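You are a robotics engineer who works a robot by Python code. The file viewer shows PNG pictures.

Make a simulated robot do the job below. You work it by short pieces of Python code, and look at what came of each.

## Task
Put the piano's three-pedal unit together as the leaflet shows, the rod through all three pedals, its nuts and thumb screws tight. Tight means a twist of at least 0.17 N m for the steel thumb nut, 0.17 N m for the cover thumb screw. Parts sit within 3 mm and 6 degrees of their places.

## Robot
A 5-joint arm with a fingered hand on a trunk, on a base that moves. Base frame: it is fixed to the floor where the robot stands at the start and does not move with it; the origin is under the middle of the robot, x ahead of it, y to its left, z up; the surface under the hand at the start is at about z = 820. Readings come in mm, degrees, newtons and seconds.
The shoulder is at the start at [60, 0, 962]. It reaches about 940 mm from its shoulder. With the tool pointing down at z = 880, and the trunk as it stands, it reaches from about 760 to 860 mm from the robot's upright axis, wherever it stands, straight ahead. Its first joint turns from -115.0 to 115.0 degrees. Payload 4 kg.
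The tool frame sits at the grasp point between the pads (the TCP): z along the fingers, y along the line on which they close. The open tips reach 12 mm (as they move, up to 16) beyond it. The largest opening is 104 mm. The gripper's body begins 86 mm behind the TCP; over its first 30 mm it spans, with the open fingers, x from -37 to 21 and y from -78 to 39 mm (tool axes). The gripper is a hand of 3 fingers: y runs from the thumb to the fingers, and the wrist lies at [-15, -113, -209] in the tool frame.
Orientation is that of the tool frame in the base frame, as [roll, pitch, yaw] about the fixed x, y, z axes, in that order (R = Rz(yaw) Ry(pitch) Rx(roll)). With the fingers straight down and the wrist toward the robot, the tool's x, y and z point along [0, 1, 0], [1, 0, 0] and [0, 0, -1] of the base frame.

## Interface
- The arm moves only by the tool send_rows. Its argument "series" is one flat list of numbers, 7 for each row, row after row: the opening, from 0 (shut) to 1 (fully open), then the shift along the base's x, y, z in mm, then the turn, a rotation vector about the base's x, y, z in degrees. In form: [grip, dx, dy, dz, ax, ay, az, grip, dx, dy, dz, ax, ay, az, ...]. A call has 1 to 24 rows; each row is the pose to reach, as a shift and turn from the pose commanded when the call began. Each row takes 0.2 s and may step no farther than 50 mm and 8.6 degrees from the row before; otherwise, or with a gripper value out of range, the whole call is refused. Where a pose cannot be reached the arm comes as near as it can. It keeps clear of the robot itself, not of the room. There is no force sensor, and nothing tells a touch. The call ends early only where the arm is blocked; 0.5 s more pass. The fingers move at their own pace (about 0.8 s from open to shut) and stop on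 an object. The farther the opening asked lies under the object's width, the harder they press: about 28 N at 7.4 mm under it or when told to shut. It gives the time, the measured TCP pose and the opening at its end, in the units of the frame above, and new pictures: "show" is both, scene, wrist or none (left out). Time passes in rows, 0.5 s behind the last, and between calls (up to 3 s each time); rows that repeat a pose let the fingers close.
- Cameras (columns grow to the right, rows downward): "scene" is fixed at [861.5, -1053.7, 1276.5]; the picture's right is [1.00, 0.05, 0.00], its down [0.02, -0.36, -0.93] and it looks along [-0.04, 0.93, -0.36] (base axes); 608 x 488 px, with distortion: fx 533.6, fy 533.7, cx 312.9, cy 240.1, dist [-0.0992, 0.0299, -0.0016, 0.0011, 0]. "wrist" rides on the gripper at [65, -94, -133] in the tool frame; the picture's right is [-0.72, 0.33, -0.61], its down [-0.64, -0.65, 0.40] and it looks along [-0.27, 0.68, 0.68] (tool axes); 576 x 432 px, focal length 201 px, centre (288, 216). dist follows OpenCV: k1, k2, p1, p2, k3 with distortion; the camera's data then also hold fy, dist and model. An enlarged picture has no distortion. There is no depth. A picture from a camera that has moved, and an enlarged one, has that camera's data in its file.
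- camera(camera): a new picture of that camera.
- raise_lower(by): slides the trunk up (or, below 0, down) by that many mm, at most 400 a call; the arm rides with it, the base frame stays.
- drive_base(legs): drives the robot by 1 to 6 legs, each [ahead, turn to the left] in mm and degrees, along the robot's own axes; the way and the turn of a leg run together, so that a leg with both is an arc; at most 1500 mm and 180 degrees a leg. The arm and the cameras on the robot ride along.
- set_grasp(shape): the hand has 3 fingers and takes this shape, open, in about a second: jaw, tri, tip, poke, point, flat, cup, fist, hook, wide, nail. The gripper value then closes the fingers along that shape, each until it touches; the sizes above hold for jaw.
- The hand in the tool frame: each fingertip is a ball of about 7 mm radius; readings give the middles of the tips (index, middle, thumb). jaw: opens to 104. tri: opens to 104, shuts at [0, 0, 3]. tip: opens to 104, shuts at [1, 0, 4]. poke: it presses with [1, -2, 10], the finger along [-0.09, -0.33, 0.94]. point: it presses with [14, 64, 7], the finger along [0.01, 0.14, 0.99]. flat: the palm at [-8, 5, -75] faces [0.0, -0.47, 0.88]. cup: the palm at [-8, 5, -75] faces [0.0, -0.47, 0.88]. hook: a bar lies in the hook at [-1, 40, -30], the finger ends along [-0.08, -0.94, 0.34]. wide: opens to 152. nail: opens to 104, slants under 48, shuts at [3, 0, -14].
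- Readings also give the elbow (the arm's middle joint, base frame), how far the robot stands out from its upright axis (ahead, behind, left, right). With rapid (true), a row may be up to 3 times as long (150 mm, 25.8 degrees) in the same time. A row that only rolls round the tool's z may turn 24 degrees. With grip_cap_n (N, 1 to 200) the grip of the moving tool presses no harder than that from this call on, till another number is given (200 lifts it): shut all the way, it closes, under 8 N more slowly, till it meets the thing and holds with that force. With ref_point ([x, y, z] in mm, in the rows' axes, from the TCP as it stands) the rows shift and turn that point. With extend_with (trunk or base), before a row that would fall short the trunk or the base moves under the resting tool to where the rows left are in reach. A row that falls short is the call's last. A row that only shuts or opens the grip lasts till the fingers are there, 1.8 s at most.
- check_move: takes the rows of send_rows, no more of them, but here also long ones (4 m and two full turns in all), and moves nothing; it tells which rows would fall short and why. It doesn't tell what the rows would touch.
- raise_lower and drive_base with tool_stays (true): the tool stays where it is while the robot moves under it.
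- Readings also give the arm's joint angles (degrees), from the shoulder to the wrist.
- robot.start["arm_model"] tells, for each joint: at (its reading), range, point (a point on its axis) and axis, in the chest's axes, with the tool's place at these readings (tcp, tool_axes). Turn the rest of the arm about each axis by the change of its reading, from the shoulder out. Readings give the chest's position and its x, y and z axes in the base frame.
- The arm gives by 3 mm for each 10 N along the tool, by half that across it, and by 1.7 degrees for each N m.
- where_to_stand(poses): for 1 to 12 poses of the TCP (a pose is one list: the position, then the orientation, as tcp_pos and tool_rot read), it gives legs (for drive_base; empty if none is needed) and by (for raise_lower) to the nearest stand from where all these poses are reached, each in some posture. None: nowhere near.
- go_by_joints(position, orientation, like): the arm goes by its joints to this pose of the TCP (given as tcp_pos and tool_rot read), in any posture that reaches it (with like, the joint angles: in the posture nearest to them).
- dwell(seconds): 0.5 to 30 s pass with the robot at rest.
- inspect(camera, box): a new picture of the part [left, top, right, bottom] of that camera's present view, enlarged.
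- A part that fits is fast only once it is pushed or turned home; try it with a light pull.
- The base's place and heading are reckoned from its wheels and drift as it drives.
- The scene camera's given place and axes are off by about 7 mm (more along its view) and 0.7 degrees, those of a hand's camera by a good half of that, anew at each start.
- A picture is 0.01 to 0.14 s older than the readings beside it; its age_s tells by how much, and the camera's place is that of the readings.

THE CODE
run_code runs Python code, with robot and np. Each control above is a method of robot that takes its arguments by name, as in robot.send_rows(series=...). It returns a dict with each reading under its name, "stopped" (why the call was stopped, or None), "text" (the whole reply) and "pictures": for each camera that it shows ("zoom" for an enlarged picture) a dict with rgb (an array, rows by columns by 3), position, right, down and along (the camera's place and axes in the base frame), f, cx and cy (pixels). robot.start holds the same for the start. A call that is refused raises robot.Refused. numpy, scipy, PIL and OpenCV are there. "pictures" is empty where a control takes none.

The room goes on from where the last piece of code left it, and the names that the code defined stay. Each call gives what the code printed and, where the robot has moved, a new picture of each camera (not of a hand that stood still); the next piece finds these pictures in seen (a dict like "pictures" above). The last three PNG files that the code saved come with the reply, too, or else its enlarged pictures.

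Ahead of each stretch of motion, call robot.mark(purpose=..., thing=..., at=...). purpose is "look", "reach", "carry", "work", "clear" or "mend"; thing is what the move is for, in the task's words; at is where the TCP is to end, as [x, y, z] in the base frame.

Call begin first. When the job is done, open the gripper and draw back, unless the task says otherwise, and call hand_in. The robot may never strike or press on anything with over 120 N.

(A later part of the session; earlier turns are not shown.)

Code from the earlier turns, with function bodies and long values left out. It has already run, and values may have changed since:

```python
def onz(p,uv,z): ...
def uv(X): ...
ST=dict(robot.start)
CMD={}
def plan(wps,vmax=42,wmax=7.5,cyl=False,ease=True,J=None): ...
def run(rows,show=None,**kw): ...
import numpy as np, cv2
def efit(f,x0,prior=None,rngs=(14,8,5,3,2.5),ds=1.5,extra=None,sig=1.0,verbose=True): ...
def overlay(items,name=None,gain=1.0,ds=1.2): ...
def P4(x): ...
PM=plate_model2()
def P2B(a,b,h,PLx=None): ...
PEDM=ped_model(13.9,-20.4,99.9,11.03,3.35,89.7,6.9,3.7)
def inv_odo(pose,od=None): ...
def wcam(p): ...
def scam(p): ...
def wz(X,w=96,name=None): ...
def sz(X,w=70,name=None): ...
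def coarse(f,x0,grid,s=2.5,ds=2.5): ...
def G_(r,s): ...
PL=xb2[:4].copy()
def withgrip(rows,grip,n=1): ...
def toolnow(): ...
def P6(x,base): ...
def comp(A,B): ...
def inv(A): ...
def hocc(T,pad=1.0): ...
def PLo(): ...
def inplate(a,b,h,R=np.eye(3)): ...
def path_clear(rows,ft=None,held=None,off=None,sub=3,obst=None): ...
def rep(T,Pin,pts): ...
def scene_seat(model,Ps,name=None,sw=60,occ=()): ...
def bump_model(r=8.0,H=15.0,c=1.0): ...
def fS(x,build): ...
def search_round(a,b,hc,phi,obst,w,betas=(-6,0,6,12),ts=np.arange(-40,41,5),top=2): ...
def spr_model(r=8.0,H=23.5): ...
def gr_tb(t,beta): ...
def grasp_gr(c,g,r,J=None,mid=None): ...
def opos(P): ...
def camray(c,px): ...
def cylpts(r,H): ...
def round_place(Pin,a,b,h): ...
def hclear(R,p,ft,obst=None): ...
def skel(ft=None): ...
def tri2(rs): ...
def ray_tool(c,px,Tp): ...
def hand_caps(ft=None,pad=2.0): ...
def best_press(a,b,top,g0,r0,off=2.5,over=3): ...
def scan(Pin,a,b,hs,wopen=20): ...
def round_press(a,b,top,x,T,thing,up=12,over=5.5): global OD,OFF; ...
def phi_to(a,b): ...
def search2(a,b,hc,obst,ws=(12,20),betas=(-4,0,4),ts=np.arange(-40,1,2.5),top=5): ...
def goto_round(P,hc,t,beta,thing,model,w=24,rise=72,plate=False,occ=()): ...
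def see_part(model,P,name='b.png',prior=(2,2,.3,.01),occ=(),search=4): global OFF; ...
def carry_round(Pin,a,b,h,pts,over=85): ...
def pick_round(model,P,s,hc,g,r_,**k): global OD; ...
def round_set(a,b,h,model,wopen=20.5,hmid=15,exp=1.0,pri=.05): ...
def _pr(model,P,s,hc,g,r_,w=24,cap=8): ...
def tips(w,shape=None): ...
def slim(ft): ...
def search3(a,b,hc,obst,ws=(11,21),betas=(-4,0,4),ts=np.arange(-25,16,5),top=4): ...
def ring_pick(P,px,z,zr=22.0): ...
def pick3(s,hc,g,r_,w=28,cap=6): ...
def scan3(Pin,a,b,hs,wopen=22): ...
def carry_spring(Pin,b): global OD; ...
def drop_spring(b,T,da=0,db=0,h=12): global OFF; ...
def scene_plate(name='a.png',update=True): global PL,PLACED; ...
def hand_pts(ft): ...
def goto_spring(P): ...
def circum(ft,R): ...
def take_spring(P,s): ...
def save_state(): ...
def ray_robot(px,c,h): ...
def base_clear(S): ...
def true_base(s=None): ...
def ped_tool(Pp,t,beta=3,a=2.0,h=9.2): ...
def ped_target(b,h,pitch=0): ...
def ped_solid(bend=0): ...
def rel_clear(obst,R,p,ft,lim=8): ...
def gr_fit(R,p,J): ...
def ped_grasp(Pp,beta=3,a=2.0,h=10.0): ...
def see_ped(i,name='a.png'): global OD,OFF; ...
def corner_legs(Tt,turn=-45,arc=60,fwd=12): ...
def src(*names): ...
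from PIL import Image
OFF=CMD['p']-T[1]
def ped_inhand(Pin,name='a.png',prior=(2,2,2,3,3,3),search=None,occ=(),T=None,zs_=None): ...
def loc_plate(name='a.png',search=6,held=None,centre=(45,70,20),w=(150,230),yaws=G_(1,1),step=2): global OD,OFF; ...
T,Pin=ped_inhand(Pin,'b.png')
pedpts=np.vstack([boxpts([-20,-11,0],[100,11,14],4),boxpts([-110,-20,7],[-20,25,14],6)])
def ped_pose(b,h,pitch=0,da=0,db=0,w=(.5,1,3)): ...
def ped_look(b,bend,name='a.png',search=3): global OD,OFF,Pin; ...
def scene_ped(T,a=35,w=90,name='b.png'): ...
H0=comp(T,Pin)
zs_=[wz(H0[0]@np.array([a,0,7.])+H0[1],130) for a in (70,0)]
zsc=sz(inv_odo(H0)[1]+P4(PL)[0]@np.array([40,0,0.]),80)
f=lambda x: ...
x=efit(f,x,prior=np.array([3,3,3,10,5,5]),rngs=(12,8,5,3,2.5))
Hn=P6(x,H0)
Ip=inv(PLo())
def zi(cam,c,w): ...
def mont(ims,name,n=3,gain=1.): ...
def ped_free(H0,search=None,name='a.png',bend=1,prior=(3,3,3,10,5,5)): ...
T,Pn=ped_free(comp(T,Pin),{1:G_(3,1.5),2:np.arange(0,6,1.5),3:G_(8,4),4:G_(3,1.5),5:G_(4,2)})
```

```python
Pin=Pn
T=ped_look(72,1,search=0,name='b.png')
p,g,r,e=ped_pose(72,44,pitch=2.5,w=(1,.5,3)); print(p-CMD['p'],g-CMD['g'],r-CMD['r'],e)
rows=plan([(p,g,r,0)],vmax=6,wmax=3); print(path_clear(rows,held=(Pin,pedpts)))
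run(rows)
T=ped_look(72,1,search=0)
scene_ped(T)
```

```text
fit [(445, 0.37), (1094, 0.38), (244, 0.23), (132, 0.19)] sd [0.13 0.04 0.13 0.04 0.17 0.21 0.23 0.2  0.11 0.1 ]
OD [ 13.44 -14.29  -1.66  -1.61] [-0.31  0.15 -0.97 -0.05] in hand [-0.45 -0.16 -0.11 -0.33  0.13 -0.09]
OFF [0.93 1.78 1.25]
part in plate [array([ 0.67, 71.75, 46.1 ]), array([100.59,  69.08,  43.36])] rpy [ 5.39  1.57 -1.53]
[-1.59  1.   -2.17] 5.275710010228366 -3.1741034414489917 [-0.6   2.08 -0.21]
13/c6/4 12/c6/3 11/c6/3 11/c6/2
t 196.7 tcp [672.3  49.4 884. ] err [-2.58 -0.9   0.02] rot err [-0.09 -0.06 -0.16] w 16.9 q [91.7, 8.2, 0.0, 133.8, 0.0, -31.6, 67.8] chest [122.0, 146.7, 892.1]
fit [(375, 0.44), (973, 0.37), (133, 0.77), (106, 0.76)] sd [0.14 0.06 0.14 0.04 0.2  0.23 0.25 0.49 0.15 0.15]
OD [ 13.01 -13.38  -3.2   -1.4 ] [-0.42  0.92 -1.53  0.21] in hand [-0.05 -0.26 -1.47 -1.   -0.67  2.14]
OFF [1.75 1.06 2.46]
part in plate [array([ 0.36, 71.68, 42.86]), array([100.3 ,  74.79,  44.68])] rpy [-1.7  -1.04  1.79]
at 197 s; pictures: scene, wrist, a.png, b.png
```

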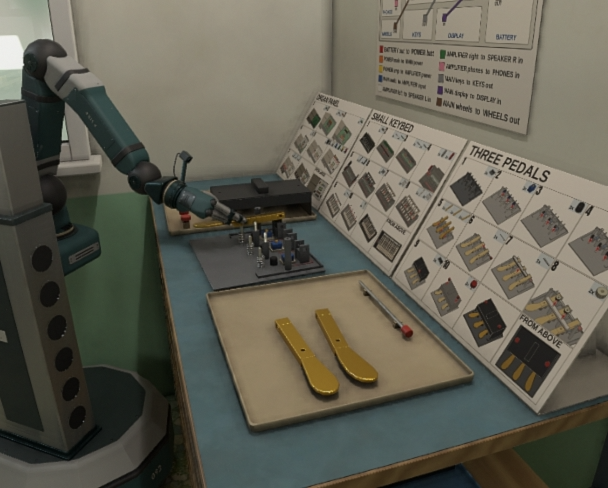

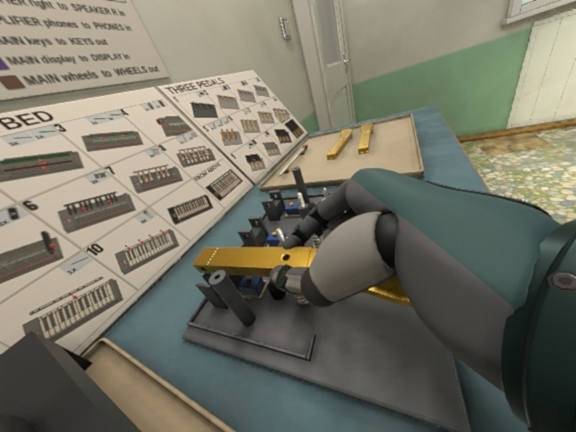

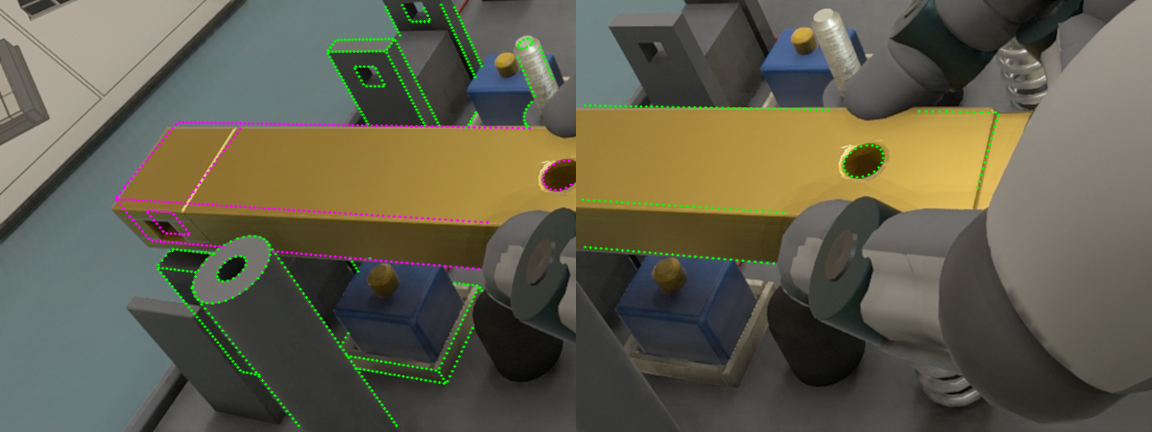

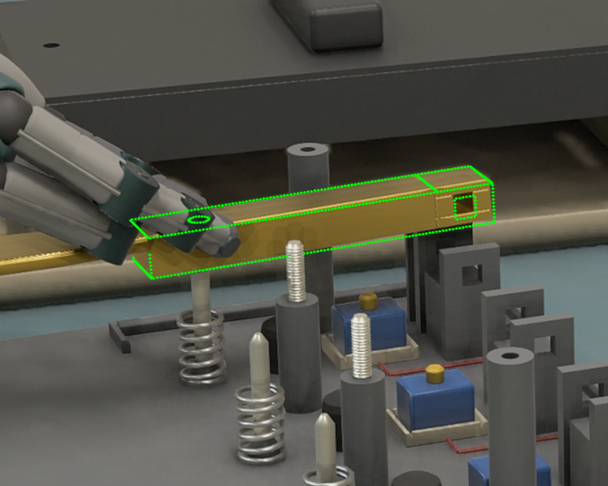

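```python
print(ST['fingertips'])
T,Pin=ped_free(comp(T,Pin),{1:G_(1.5,1.5),3:G_(4,2),4:G_(1.5,1.5),5:G_(2,1)})
T=ped_look(72,1,search=0,name='b.png')
```

```text
[[0.6, 15.9, 4.3], [-9.6, -3.0, -59.0], [-1.0, -13.8, 1.9]]
fit [(234, 0.39), (148, 0.31), (270, 0.44)] sd [0.07 0.09 0.07 0.19 0.06 0.07]
[-0.21 -0.93  0.16 -3.79 -0.06  1.42]
part in plate [array([ 0.18, 70.74, 43.04]), array([90.02, 75.79, 44.63])] rpy [-5.51 -1.01  3.21]
tips on pedal [array([  2.71, -14.97,  11.69]), array([ 1.89, 14.85, 12.25])]
fit [(380, 0.45), (971, 0.38), (235, 0.36), (128, 0.36)] sd [0.14 0.06 0.14 0.04 0.18 0.21 0.26 0.22 0.12 0.1 ]
OD [ 13.01 -13.36  -3.15  -1.39] [-0.    0.02  0.05  0.01] in hand [ 0.27 -0.13 -0.14 -0.24  0.08 -0.08]
OFF [1.75 1.06 2.46]
part in plate [array([ 0.5 , 70.6 , 42.87]), array([100.34,  76.03,  44.52])] rpy [-5.74 -0.94  3.11]
at 197 s; pictures: a.png, b.png
```

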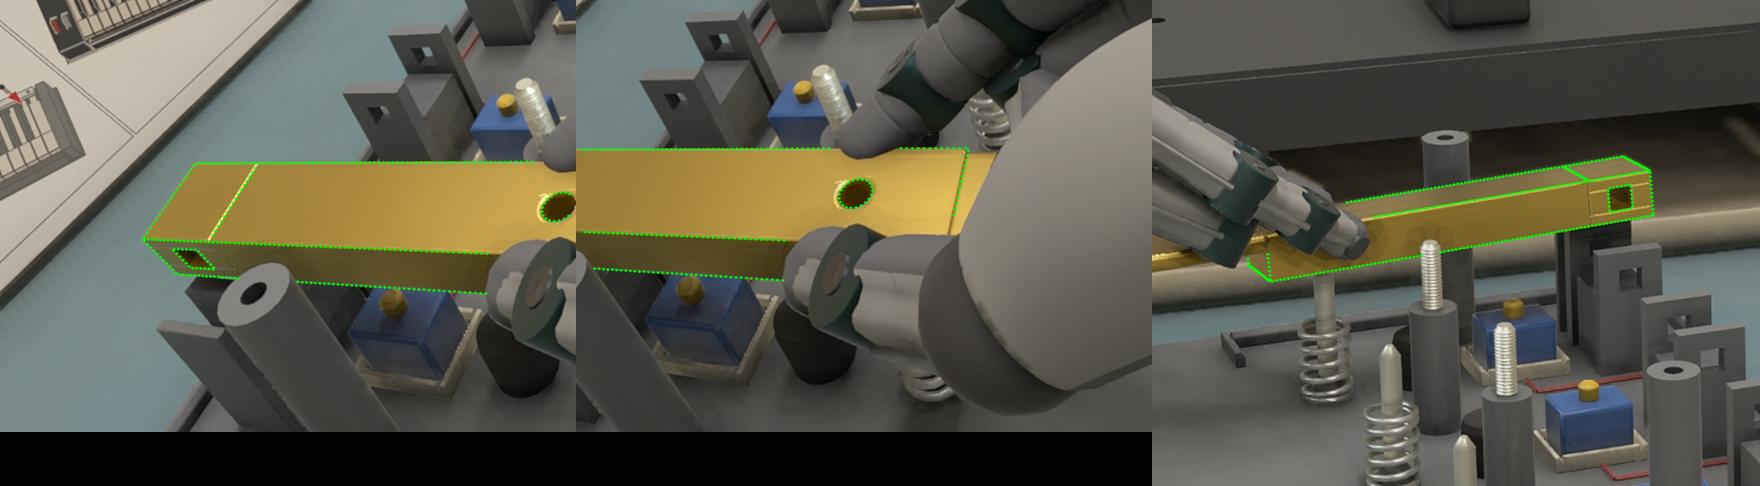

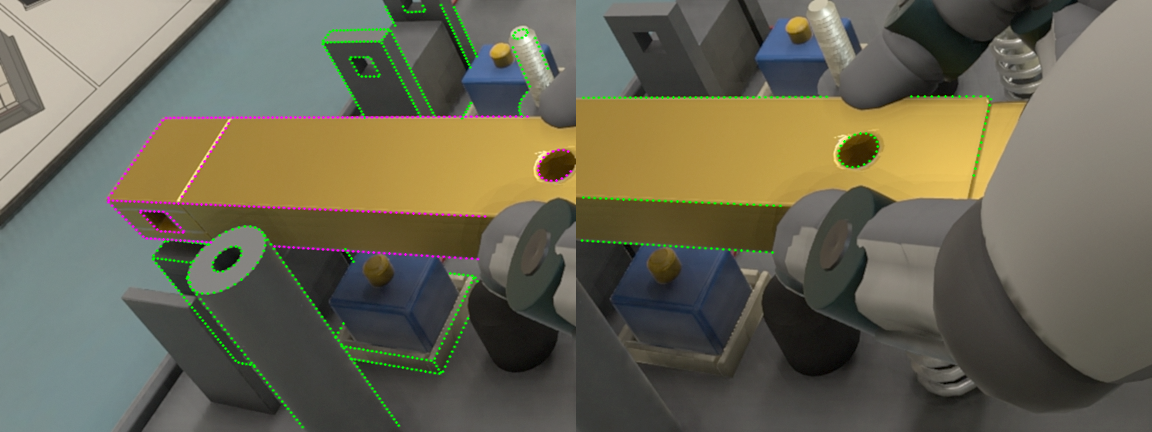

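```python
p,g,r,e=ped_pose(72,43.5,pitch=2.0,w=(.5,.5,3)); print(p-CMD['p'],g-CMD['g'],r-CMD['r'],e)
rows=plan([(p,g,r,0)],vmax=6,wmax=3); print(path_clear(rows,held=(Pin,pedpts)))
run(rows)
T=ped_look(72,1,search=0); print(ST['fingertips'])
scene_ped(T)
```

```text
[-0.71 -0.62  0.81] -3.43456278974206 7.1088408281180335 [ 1.43 -1.13  0.1 ]
11/c6/1 11/c6/1 12/c6/2 12/c6/2
t 198.0 tcp [672.2  50.  885.1] err [-1.97  0.32  0.31] rot err [-0.16  0.03 -0.06] w 16.9 q [91.6, 7.2, 0.0, 132.9, 0.0, -26.1, 74.8] chest [122.1, 146.7, 892.1]
fit [(421, 0.37), (1076, 0.36), (249, 0.31), (124, 0.34)] sd [0.13 0.05 0.12 0.04 0.17 0.2  0.26 0.22 0.12 0.1 ]
OD [ 13.47 -13.01  -0.84  -1.51] [ 0.45  0.35  2.31 -0.13] in hand [ 0.03  0.18  0.4   0.73 -0.32 -0.15]
OFF [ 1.79 -0.43  0.77]
part in plate [array([-0.52, 73.38, 43.3 ]), array([99.3 , 73.64, 49.36])] rpy [ 2.02 -3.48  0.15]
[[0.6, 15.9, 4.3], [-9.6, -3.0, -59.0], [-1.0, -13.8, 1.9]]
at 198 s; pictures: scene, wrist, a.png, b.png
```

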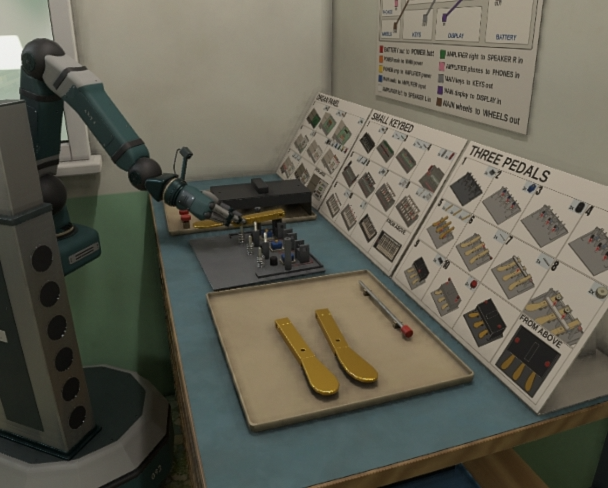

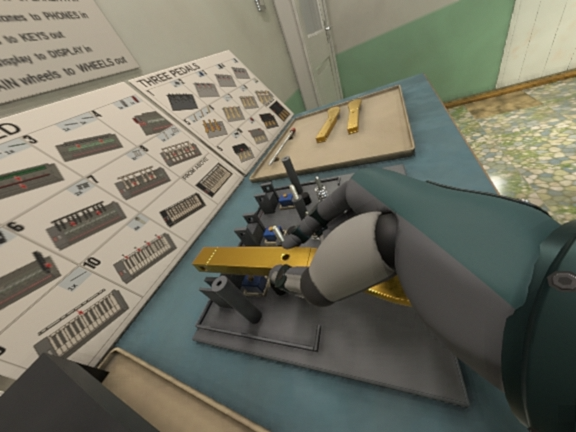

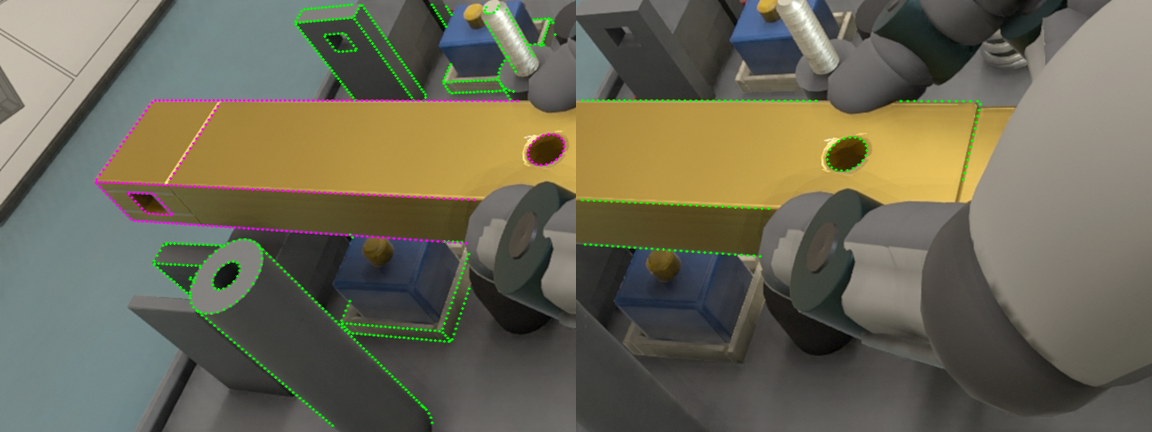

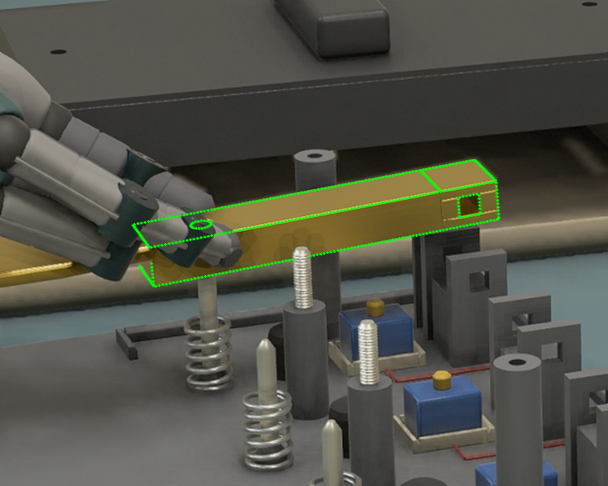

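```python
def ped_shift(T,da,db,dh):
    return CMD['p']+PLo()[0]@np.array([da,db,dh],float)
def ped_at(T): H=comp(inv(PLo()),comp(T,Pin)); return H[1]
c=ped_at(T); print(c)
p1=ped_shift(T,-c[0],72-c[1],-1); p2=ped_shift(T,-c[0],72-c[1],38.5-c[2])
run(plan([(p1,CMD['g'],CMD['r'],0),(p2,CMD['g'],CMD['r'],0)],vmax=2.5))
T=ped_look(72,1,search=0); print(ST['fingertips'])
scene_ped(T)
```

```text
[-0.52 73.38 43.3 ]
t 199.1 tcp [673.7  49.1 881.6] err [-1.48  0.49  1.61] rot err [-0.29 -0.   -0.15] w 16.9 q [91.7, 8.0, 0.0, 132.7, 0.0, -26.7, 74.7] chest [121.9, 146.7, 892.1]
fit [(440, 0.35), (1086, 0.38), (241, 0.28), (132, 0.4)] sd [0.13 0.05 0.12 0.04 0.18 0.2  0.25 0.21 0.12 0.1 ]
OD [ 14.48 -12.85  -1.55  -1.39] [ 1.01  0.16 -0.71  0.13] in hand [-0.    0.26  0.25  0.52  0.17 -0.31]
OFF [0.24 0.14 0.31]
part in plate [array([ 0.69, 71.32, 39.92]), array([100.53,  70.86,  45.5 ])] rpy [ 2.38 -3.2  -0.26]
[[0.6, 15.9, 4.3], [-9.6, -3.0, -59.0], [-1.0, -13.8, 1.9]]
at 199 s; pictures: scene, wrist, a.png, b.png
```

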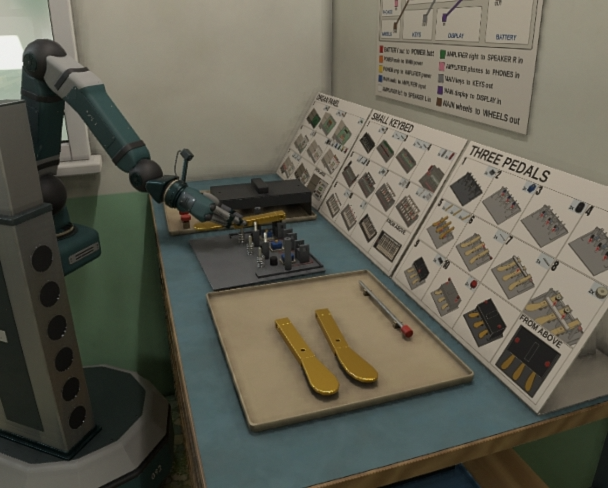

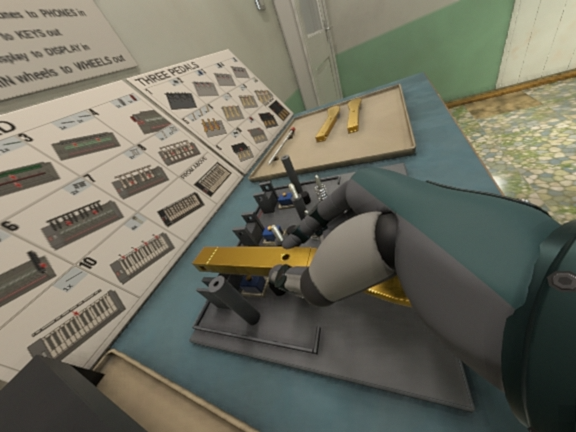

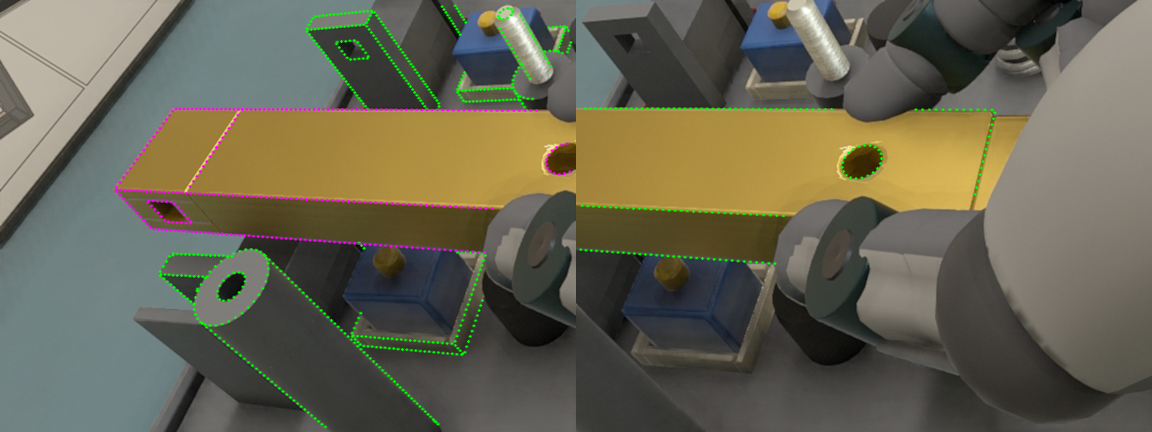

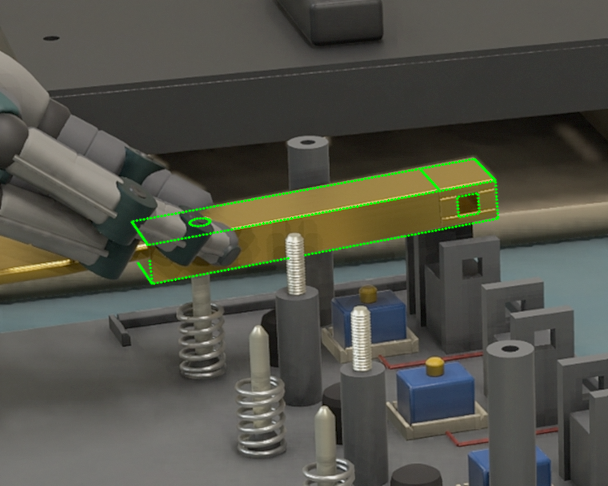

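```python
robot.mark(purpose='work',thing='left pedal',at=[float(x) for x in CMD['p']])
c=ped_at(T); print(c)
p1=ped_shift(T,-1.3,1.2,0)
run(plan([(p1,CMD['g'],CMD['r'],0)],vmax=0.8))
T=ped_look(72,1,search=0); print(ST['fingertips'])
scene_ped(T)
```

```text
[ 0.69 71.32 39.92]
t 200.1 tcp [673.   49.  880.6] err [-0.52 -0.21  0.61] rot err [-0.29 -0.   -0.16] w 16.9 q [91.7, 7.9, 0.0, 133.1, 0.0, -27.0, 74.7] chest [122.0, 146.7, 892.1]
fit [(433, 0.4), (1095, 0.37), (240, 0.28), (136, 0.38)] sd [0.13 0.05 0.12 0.04 0.18 0.2  0.25 0.21 0.12 0.1 ]
OD [ 13.33 -12.83   0.09  -1.39] [-1.15  0.01  1.63 -0.01] in hand [ 0.14 -0.02 -0.06 -0.06  0.01 -0.14]
OFF [ 1.17  0.71 -0.27]
part in plate [array([-0.53, 71.92, 38.81]), array([99.32, 71.27, 44.28])] rpy [ 2.48 -3.14 -0.38]
[[0.6, 15.9, 4.3], [-9.6, -3.0, -59.0], [-1.0, -13.8, 1.9]]
at 200 s; pictures: scene, wrist, a.png, b.png
```

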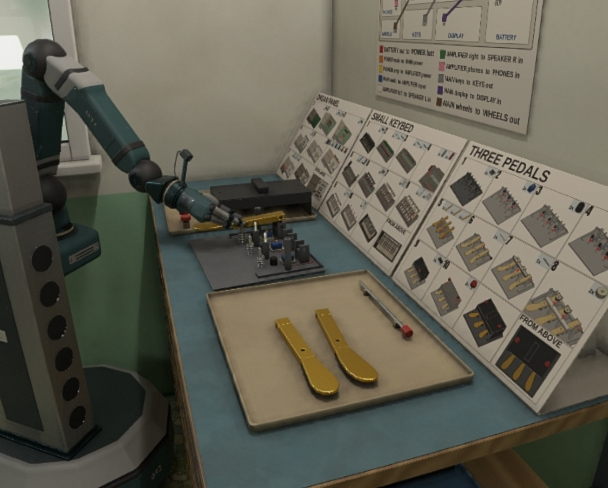

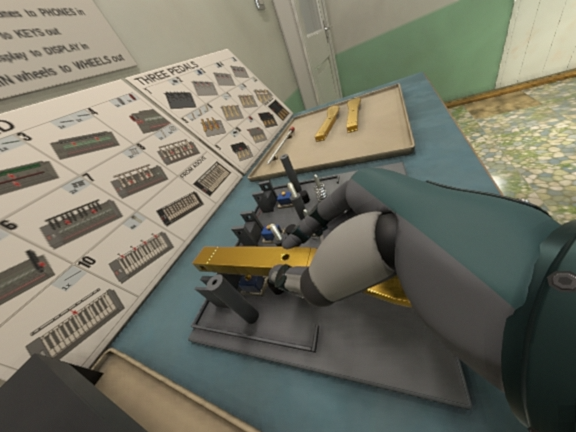

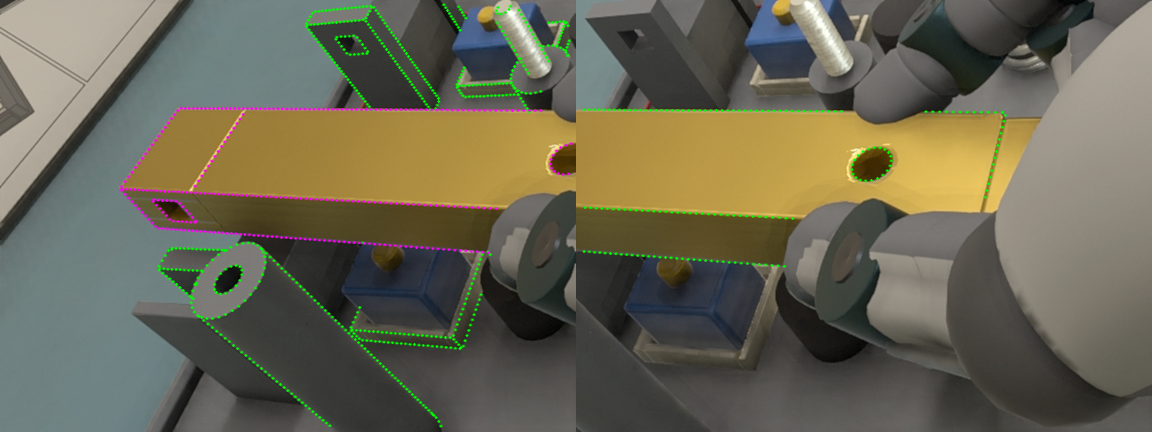

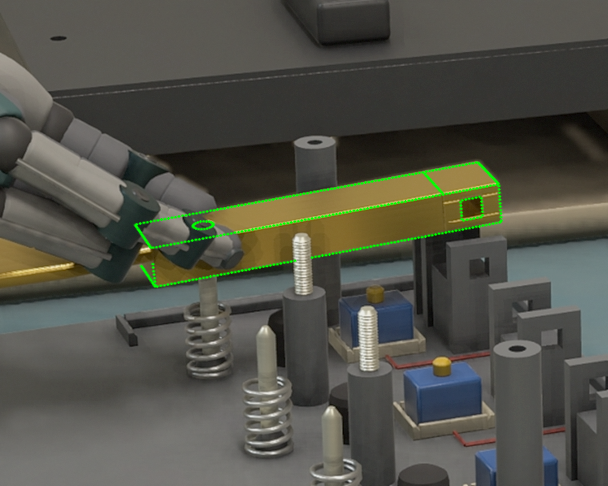

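```python
p,g,r,e=ped_pose(72,35.5,pitch=2.0,da=-0.35,w=(.5,.7,3)); print(p-CMD['p'],g-CMD['g'],r-CMD['r'],e)
p[2]=CMD['p'][2]-3.0
run(plan([(p,g,r,0)],vmax=1.5))
T=ped_look(72,1,search=0); print(ST['fingertips'])
scene_ped(T)
```

```text
[ 0.16  0.38 -3.31] 0.2954657057432115 -1.3374035870726857 [ 1.55 -0.63  0.11]
t 201.4 tcp [673.4  49.7 877.2] err [-0.28  0.12  0.21] rot err [ 0.14  0.15 -0.15] w 16.9 q [91.7, 8.3, 0.0, 133.3, 0.0, -27.8, 73.8] chest [122.0, 146.7, 892.1]
fit [(426, 0.37), (1101, 0.39), (228, 0.25), (139, 0.36)] sd [0.13 0.05 0.12 0.04 0.18 0.2  0.25 0.21 0.12 0.1 ]
OD [ 13.9  -14.22  -0.58  -1.45] [ 0.57 -1.38 -0.67 -0.05] in hand [ 0.    0.04  0.01  0.09  0.06 -0.01]
OFF [0.64 1.42 0.64]
part in plate [array([-0.3 , 72.69, 35.59]), array([99.59, 72.75, 40.37])] rpy [ 1.67 -2.74  0.04]
[[0.6, 15.9, 4.3], [-9.6, -3.0, -59.0], [-1.0, -13.8, 1.9]]
at 201 s; pictures: scene, wrist, a.png, b.png
```

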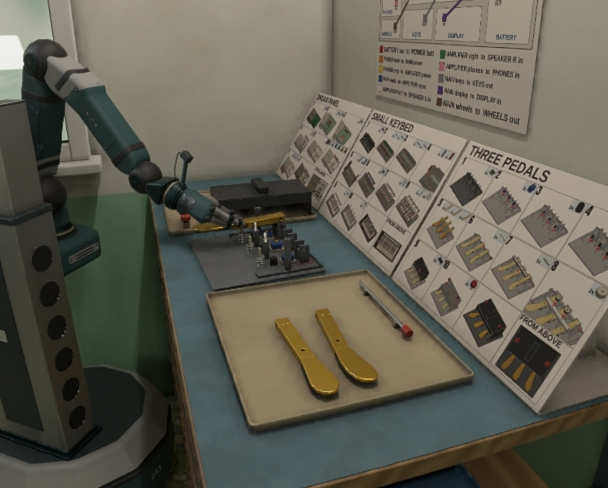

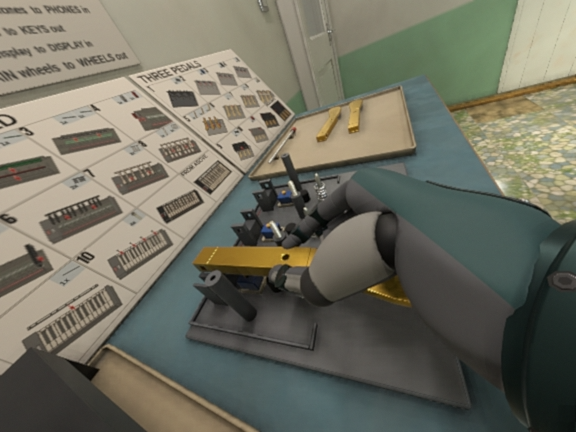

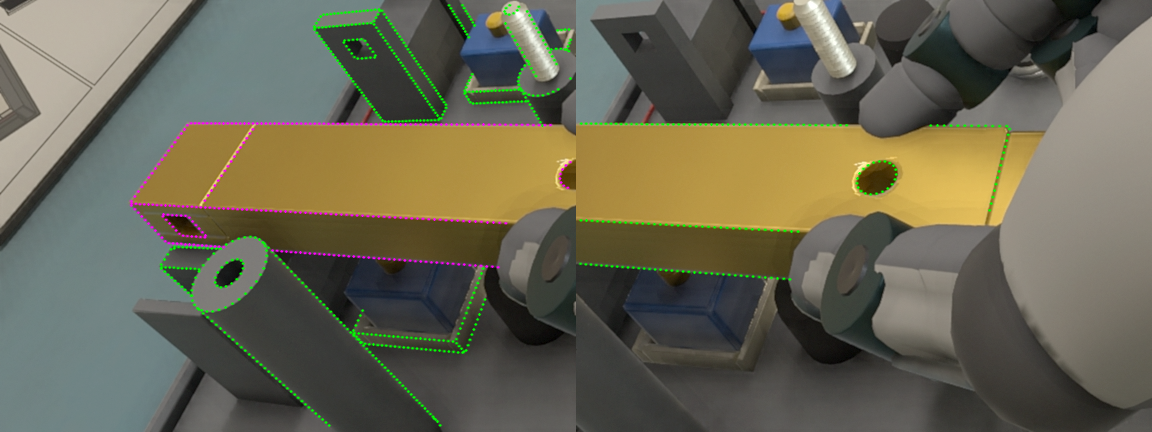

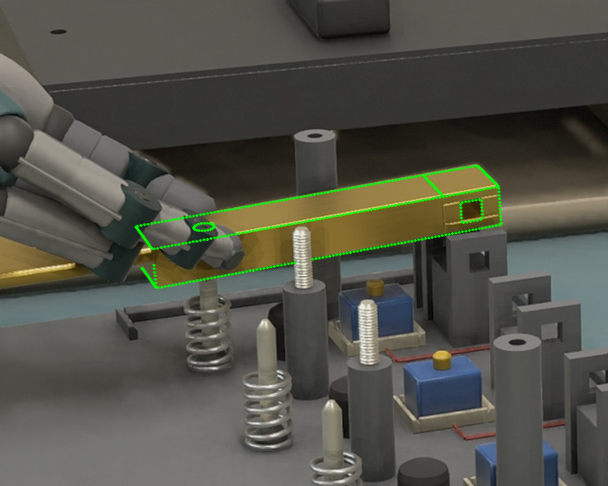

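```python
p,g,r,e=ped_pose(72.3,31,pitch=1.7,da=-0.3,w=(.5,.7,3)); print(p-CMD['p'],g-CMD['g'],r-CMD['r'],e)
run(plan([(p,g,r,0)],vmax=2))
T=ped_look(72,1,search=0); print(ST['fingertips'])
scene_ped(T)
```

```text
[ 0.22 -0.33 -4.58] -0.15863403837776957 -0.0959898304432727 [ 1.68 -0.69  0.13]
t 202.3 tcp [673.7  49.3 872.6] err [-0.2   0.05  0.19] rot err [ 0.19 -0.12 -0.16] w 16.8 q [91.7, 8.9, 0.0, 133.4, 0.0, -28.4, 73.7] chest [122.1, 146.7, 892.1]
fit [(438, 0.39), (1108, 0.38), (221, 0.22), (141, 0.22)] sd [0.13 0.05 0.11 0.04 0.16 0.19 0.24 0.2  0.11 0.1 ]
OD [ 14.23 -12.78  -0.91  -1.42] [ 0.33  1.43 -0.33  0.03] in hand [-0.18  0.9   0.91  1.41  0.21 -1.03]
OFF [0.97 0.1  0.08]
part in plate [array([-1.03, 73.35, 32.82]), array([98.87, 71.7 , 36.79])] rpy [ 3.2  -2.27 -0.95]
[[0.6, 15.9, 4.3], [-9.6, -3.0, -59.0], [1.3, -15.5, 1.9]]
at 202 s; pictures: scene, wrist, a.png, b.png
```

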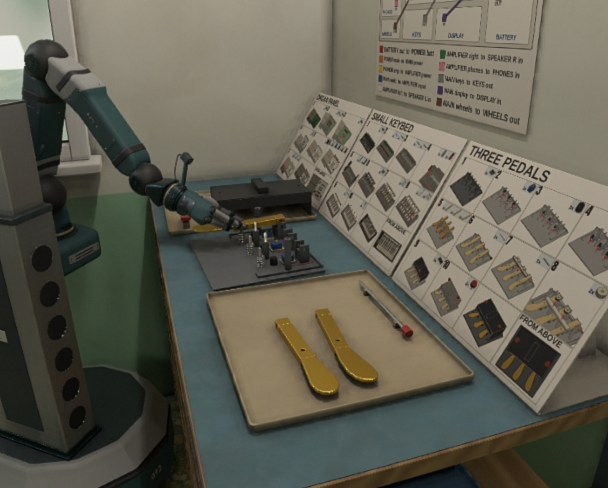

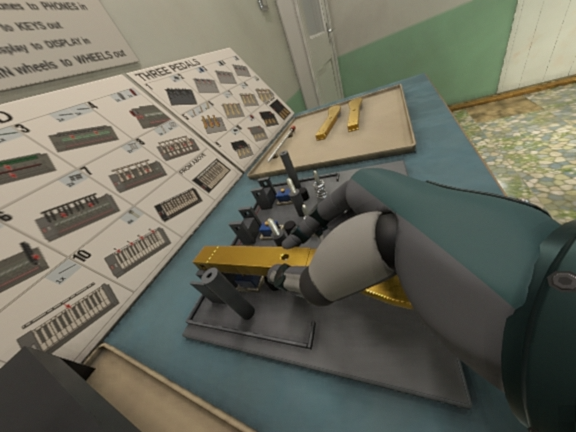

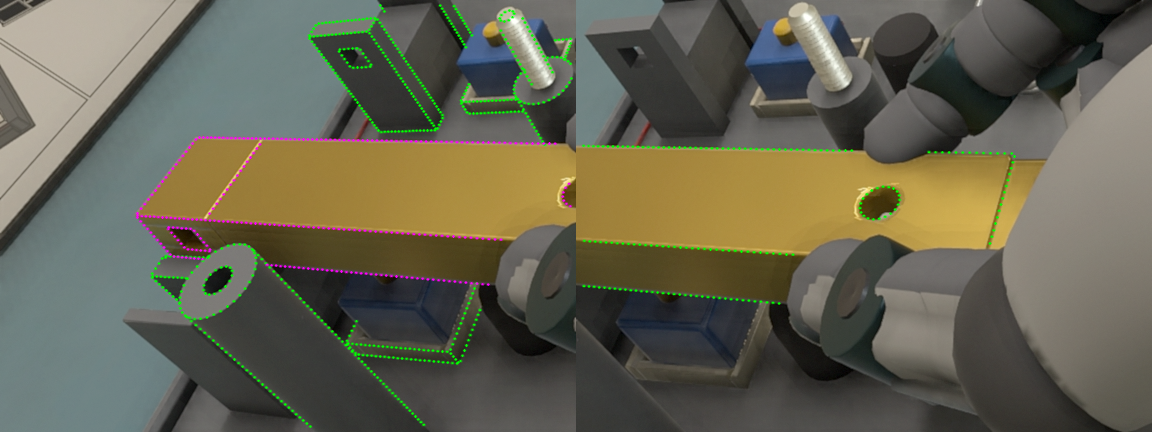

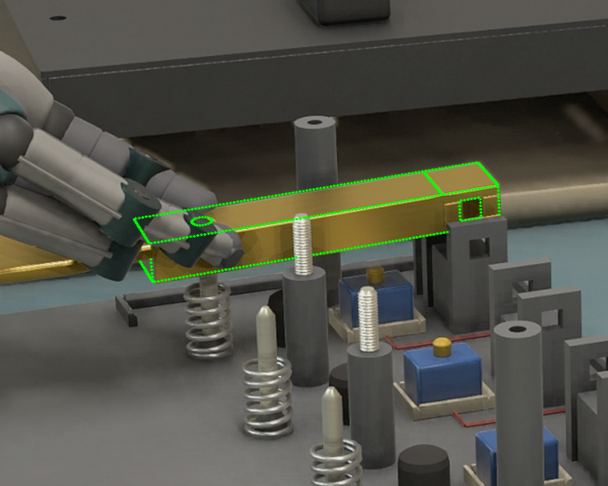

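```python
p=CMD['p']+[0,0,-7.0]; g=CMD['g']-0.3; r=CMD['r']-1.2
run(plan([(p,g,r,0)],vmax=2.5))
T=toolnow(); print(ST['fingertips'])
T=loc_plate(None,0,held=ped_solid(1),centre=(70,72,30),w=(130,260))
T,Pin=ped_free(comp(T,Pin),None,'a.png',prior=(2,2,2,3,3,3))
```

```text
t 203.3 tcp [673.4  49.1 864.6] err [-0.5  -0.15 -0.81] rot err [-0.02 -0.19 -0.1 ] w 16.8 q [91.8, 9.9, 0.0, 133.4, 0.0, -29.3, 72.2] chest [122.2, 146.6, 892.1]
[[0.6, 15.9, 4.3], [-9.6, -3.0, -59.0], [1.3, -15.5, 1.9]]
fit [(494, 0.35), (1135, 0.37)] sd [0.13 0.05 0.1  0.04]
OD [ 14.91 -13.38  -0.8   -1.29] [ 0.68 -0.59  0.11  0.13]
OFF [ 0.48  1.33 -0.12]
fit [(202, 0.34), (153, 0.35), (220, 0.62)] sd [0.08 0.09 0.07 0.21 0.07 0.08]
[ 0.35 -0.23 -0.48  0.23 -0.16  0.1 ]
part in plate [array([-0.76, 72.43, 25.4 ]), array([89.21, 71.86, 27.85])] rpy [ 2.49 -1.56 -0.36]
tips on pedal [array([  2.53, -15.39,  11.53]), array([ 2.12, 16.09, 12.63])]
at 203 s; pictures: scene, wrist, a.png
```

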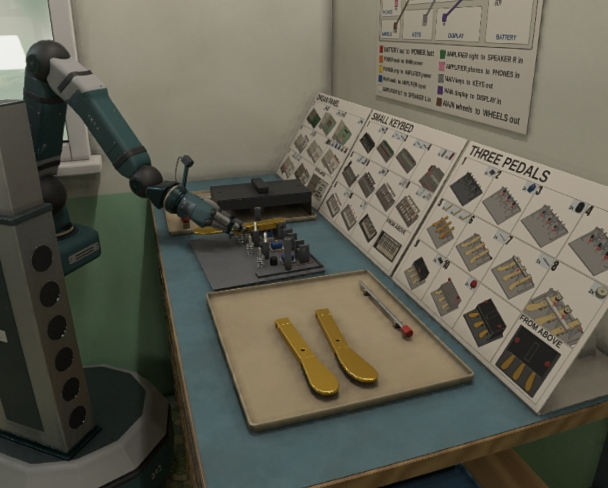

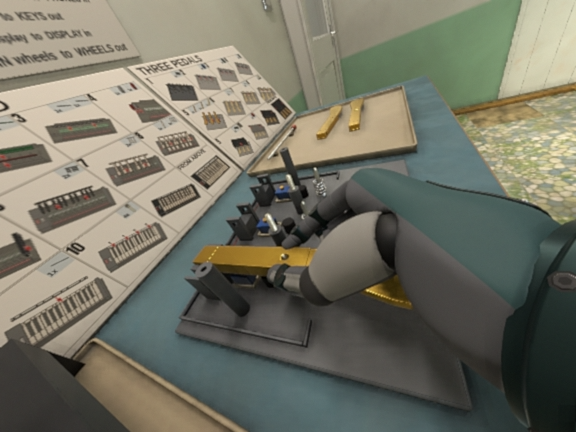

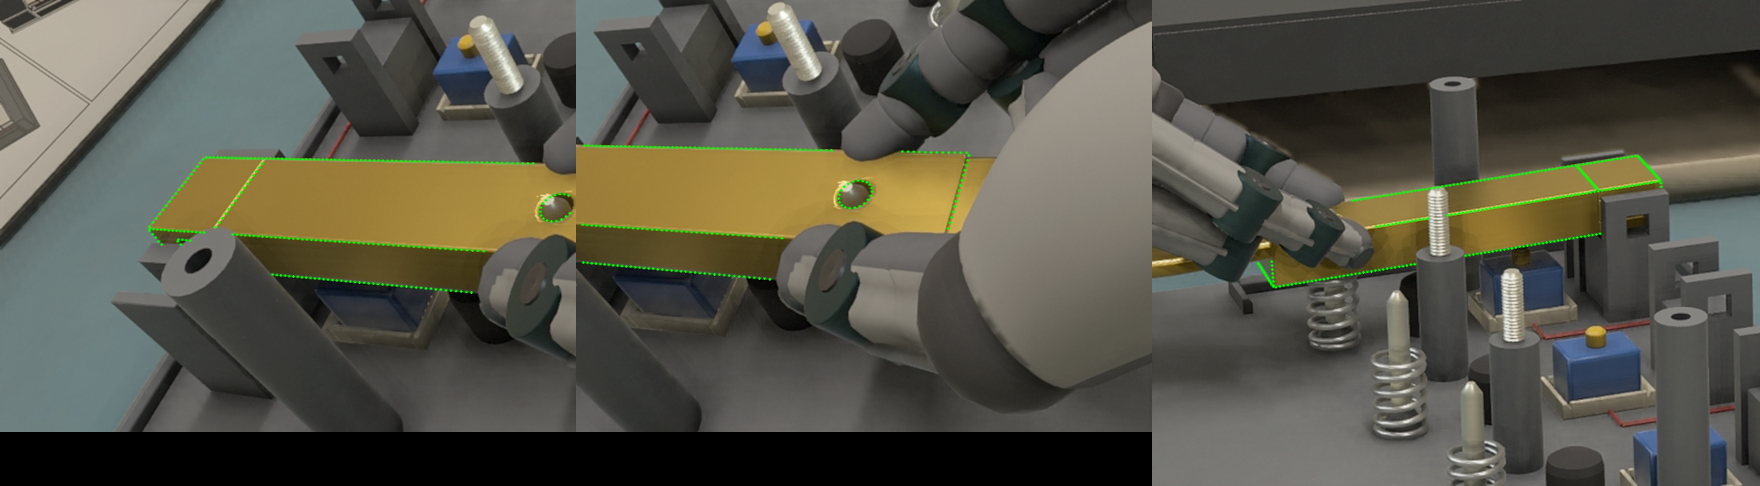

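```python
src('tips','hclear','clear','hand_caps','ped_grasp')
pr=CMD['p']+[0,0,-1.5]
for w in (26,30,34): print(w,hclear(CMD['R'],pr-OFF,tips(w,'tip')))
W=robot.camera(camera='wrist')['pictures']['wrist']
for px in ((520,108),(570,88),(450,135)): print(uv(onz(W,px,0)))
```

```text
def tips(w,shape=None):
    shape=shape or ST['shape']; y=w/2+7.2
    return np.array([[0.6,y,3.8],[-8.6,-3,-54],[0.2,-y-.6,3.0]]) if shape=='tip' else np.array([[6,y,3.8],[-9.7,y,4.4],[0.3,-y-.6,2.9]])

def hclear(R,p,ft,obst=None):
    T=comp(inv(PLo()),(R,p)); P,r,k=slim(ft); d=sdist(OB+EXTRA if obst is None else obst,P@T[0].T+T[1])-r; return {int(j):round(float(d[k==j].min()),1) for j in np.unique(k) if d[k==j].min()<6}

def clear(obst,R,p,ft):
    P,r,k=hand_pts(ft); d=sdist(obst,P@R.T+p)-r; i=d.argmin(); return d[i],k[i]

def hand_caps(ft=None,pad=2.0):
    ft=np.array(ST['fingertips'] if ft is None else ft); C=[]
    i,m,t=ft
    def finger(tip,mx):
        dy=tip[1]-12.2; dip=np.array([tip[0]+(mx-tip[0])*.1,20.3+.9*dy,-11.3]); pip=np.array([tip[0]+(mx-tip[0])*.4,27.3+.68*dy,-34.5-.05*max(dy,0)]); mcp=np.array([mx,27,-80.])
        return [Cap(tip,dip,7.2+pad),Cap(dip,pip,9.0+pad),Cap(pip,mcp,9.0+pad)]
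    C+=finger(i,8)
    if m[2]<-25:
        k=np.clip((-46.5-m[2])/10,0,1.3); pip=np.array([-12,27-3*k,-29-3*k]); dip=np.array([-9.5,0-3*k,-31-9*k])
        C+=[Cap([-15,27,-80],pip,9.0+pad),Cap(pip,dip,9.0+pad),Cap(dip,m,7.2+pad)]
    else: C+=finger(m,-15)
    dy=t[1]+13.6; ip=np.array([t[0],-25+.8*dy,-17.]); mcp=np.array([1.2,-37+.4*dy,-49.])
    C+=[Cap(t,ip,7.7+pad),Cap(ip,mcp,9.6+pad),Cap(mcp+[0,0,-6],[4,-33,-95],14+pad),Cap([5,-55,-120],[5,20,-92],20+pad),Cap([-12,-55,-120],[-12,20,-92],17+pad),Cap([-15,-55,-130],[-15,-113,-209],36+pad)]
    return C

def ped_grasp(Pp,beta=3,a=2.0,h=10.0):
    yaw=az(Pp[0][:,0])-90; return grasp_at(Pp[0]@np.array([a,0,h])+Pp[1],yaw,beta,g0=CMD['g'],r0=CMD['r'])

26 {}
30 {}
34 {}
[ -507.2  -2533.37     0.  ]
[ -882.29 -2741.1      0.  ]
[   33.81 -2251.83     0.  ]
at 203 s; pictures: none, as the robot has not moved
```

```python
g,r=CMD['g'],CMD['r']
rows=plan([(pr,g,r,0)]); rows=withgrip(rows,0.31,2)
robot.mark(purpose='clear',thing='left pedal',at=[float(x) for x in pr+[0,0,100]])
run(rows)
print(ST['fingertips'])
rows=plan([(pr+[0,0,30],g,r,0.31),(pr+[0,0,75],g,r,0.33)],vmax=30); print(path_clear(rows))
run(rows)
T=loc_plate('b.png',0,centre=(70,30,30),w=(130,260))
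def ped_seat(b,name='a.png'):
    H0=inplate(0,b,23.3); T=toolnow()
    zs_=[wz(H0[0]@np.array([a,0,7.])+H0[1],110) for a in (70,0)]
    zsc=sz(inv_odo(H0)[1]+P4(PL)[0]@np.array([40,0,0.]),80)
    f=lambda x:[(wcam(z),PEDM,P6(x,H0),[hocc(T,0.5),(PM,PLo())]) for z in zs_]+[(scam(zsc),PEDM,inv_odo(P6(x,H0)),[(hand_caps(None,1),inv_odo(T)),(PM,P4(PL))])]
    x=efit(f,np.zeros(6),prior=np.array([1,1,3,3,3,1]),rngs=(12,8,5,3,2.5)); overlay(f(x),name)
    Hn=P6(x,H0); rep(T,comp(inv(T),Hn),[(0,0,0),(90,0,0)]); return Hn
Hn=ped_seat(72)
```

```text
t 205.0 tcp [672.2  47.  864.5] err [-1.7  -2.25  0.59] rot err [-0.22  0.27 -0.19] w 31.6 q [91.8, 9.9, 0.0, 133.3, 0.0, -28.9, 72.0] chest [121.7, 146.8, 892.1]
[[-0.2, 23.9, 4.9], [-9.0, -4.4, -45.5], [0.8, -24.5, 3.1]]
9/c30 13/c30 23/c30 42/c30
t 206.3 tcp [672.1  50.  939.9] err [-1.8   0.75  0.99] rot err [-0.13  0.31 -0.12] w 33.6 q [91.7, 0.5, 0.0, 129.3, 0.0, -15.5, 72.1] chest [121.8, 146.7, 892.1]
fit [(702, 0.28), (1035, 0.32)] sd [0.13 0.05 0.15 0.04]
OD [ 14.25 -14.23   0.73  -1.42] [-0.66 -0.86  1.53 -0.13]
OFF [ 1.88  1.16 -0.87]
fit [(125, 0.3), (67, 0.08), (265, 0.47)] sd [0.11 0.08 0.07 0.23 0.08 0.1 ]
part in plate [array([-0.12, 72.09, 22.44]), array([89.88, 72.53, 22.98])] rpy [ 0.53 -0.34  0.28]
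at 206 s; pictures: scene, wrist, b.png, a.png
```

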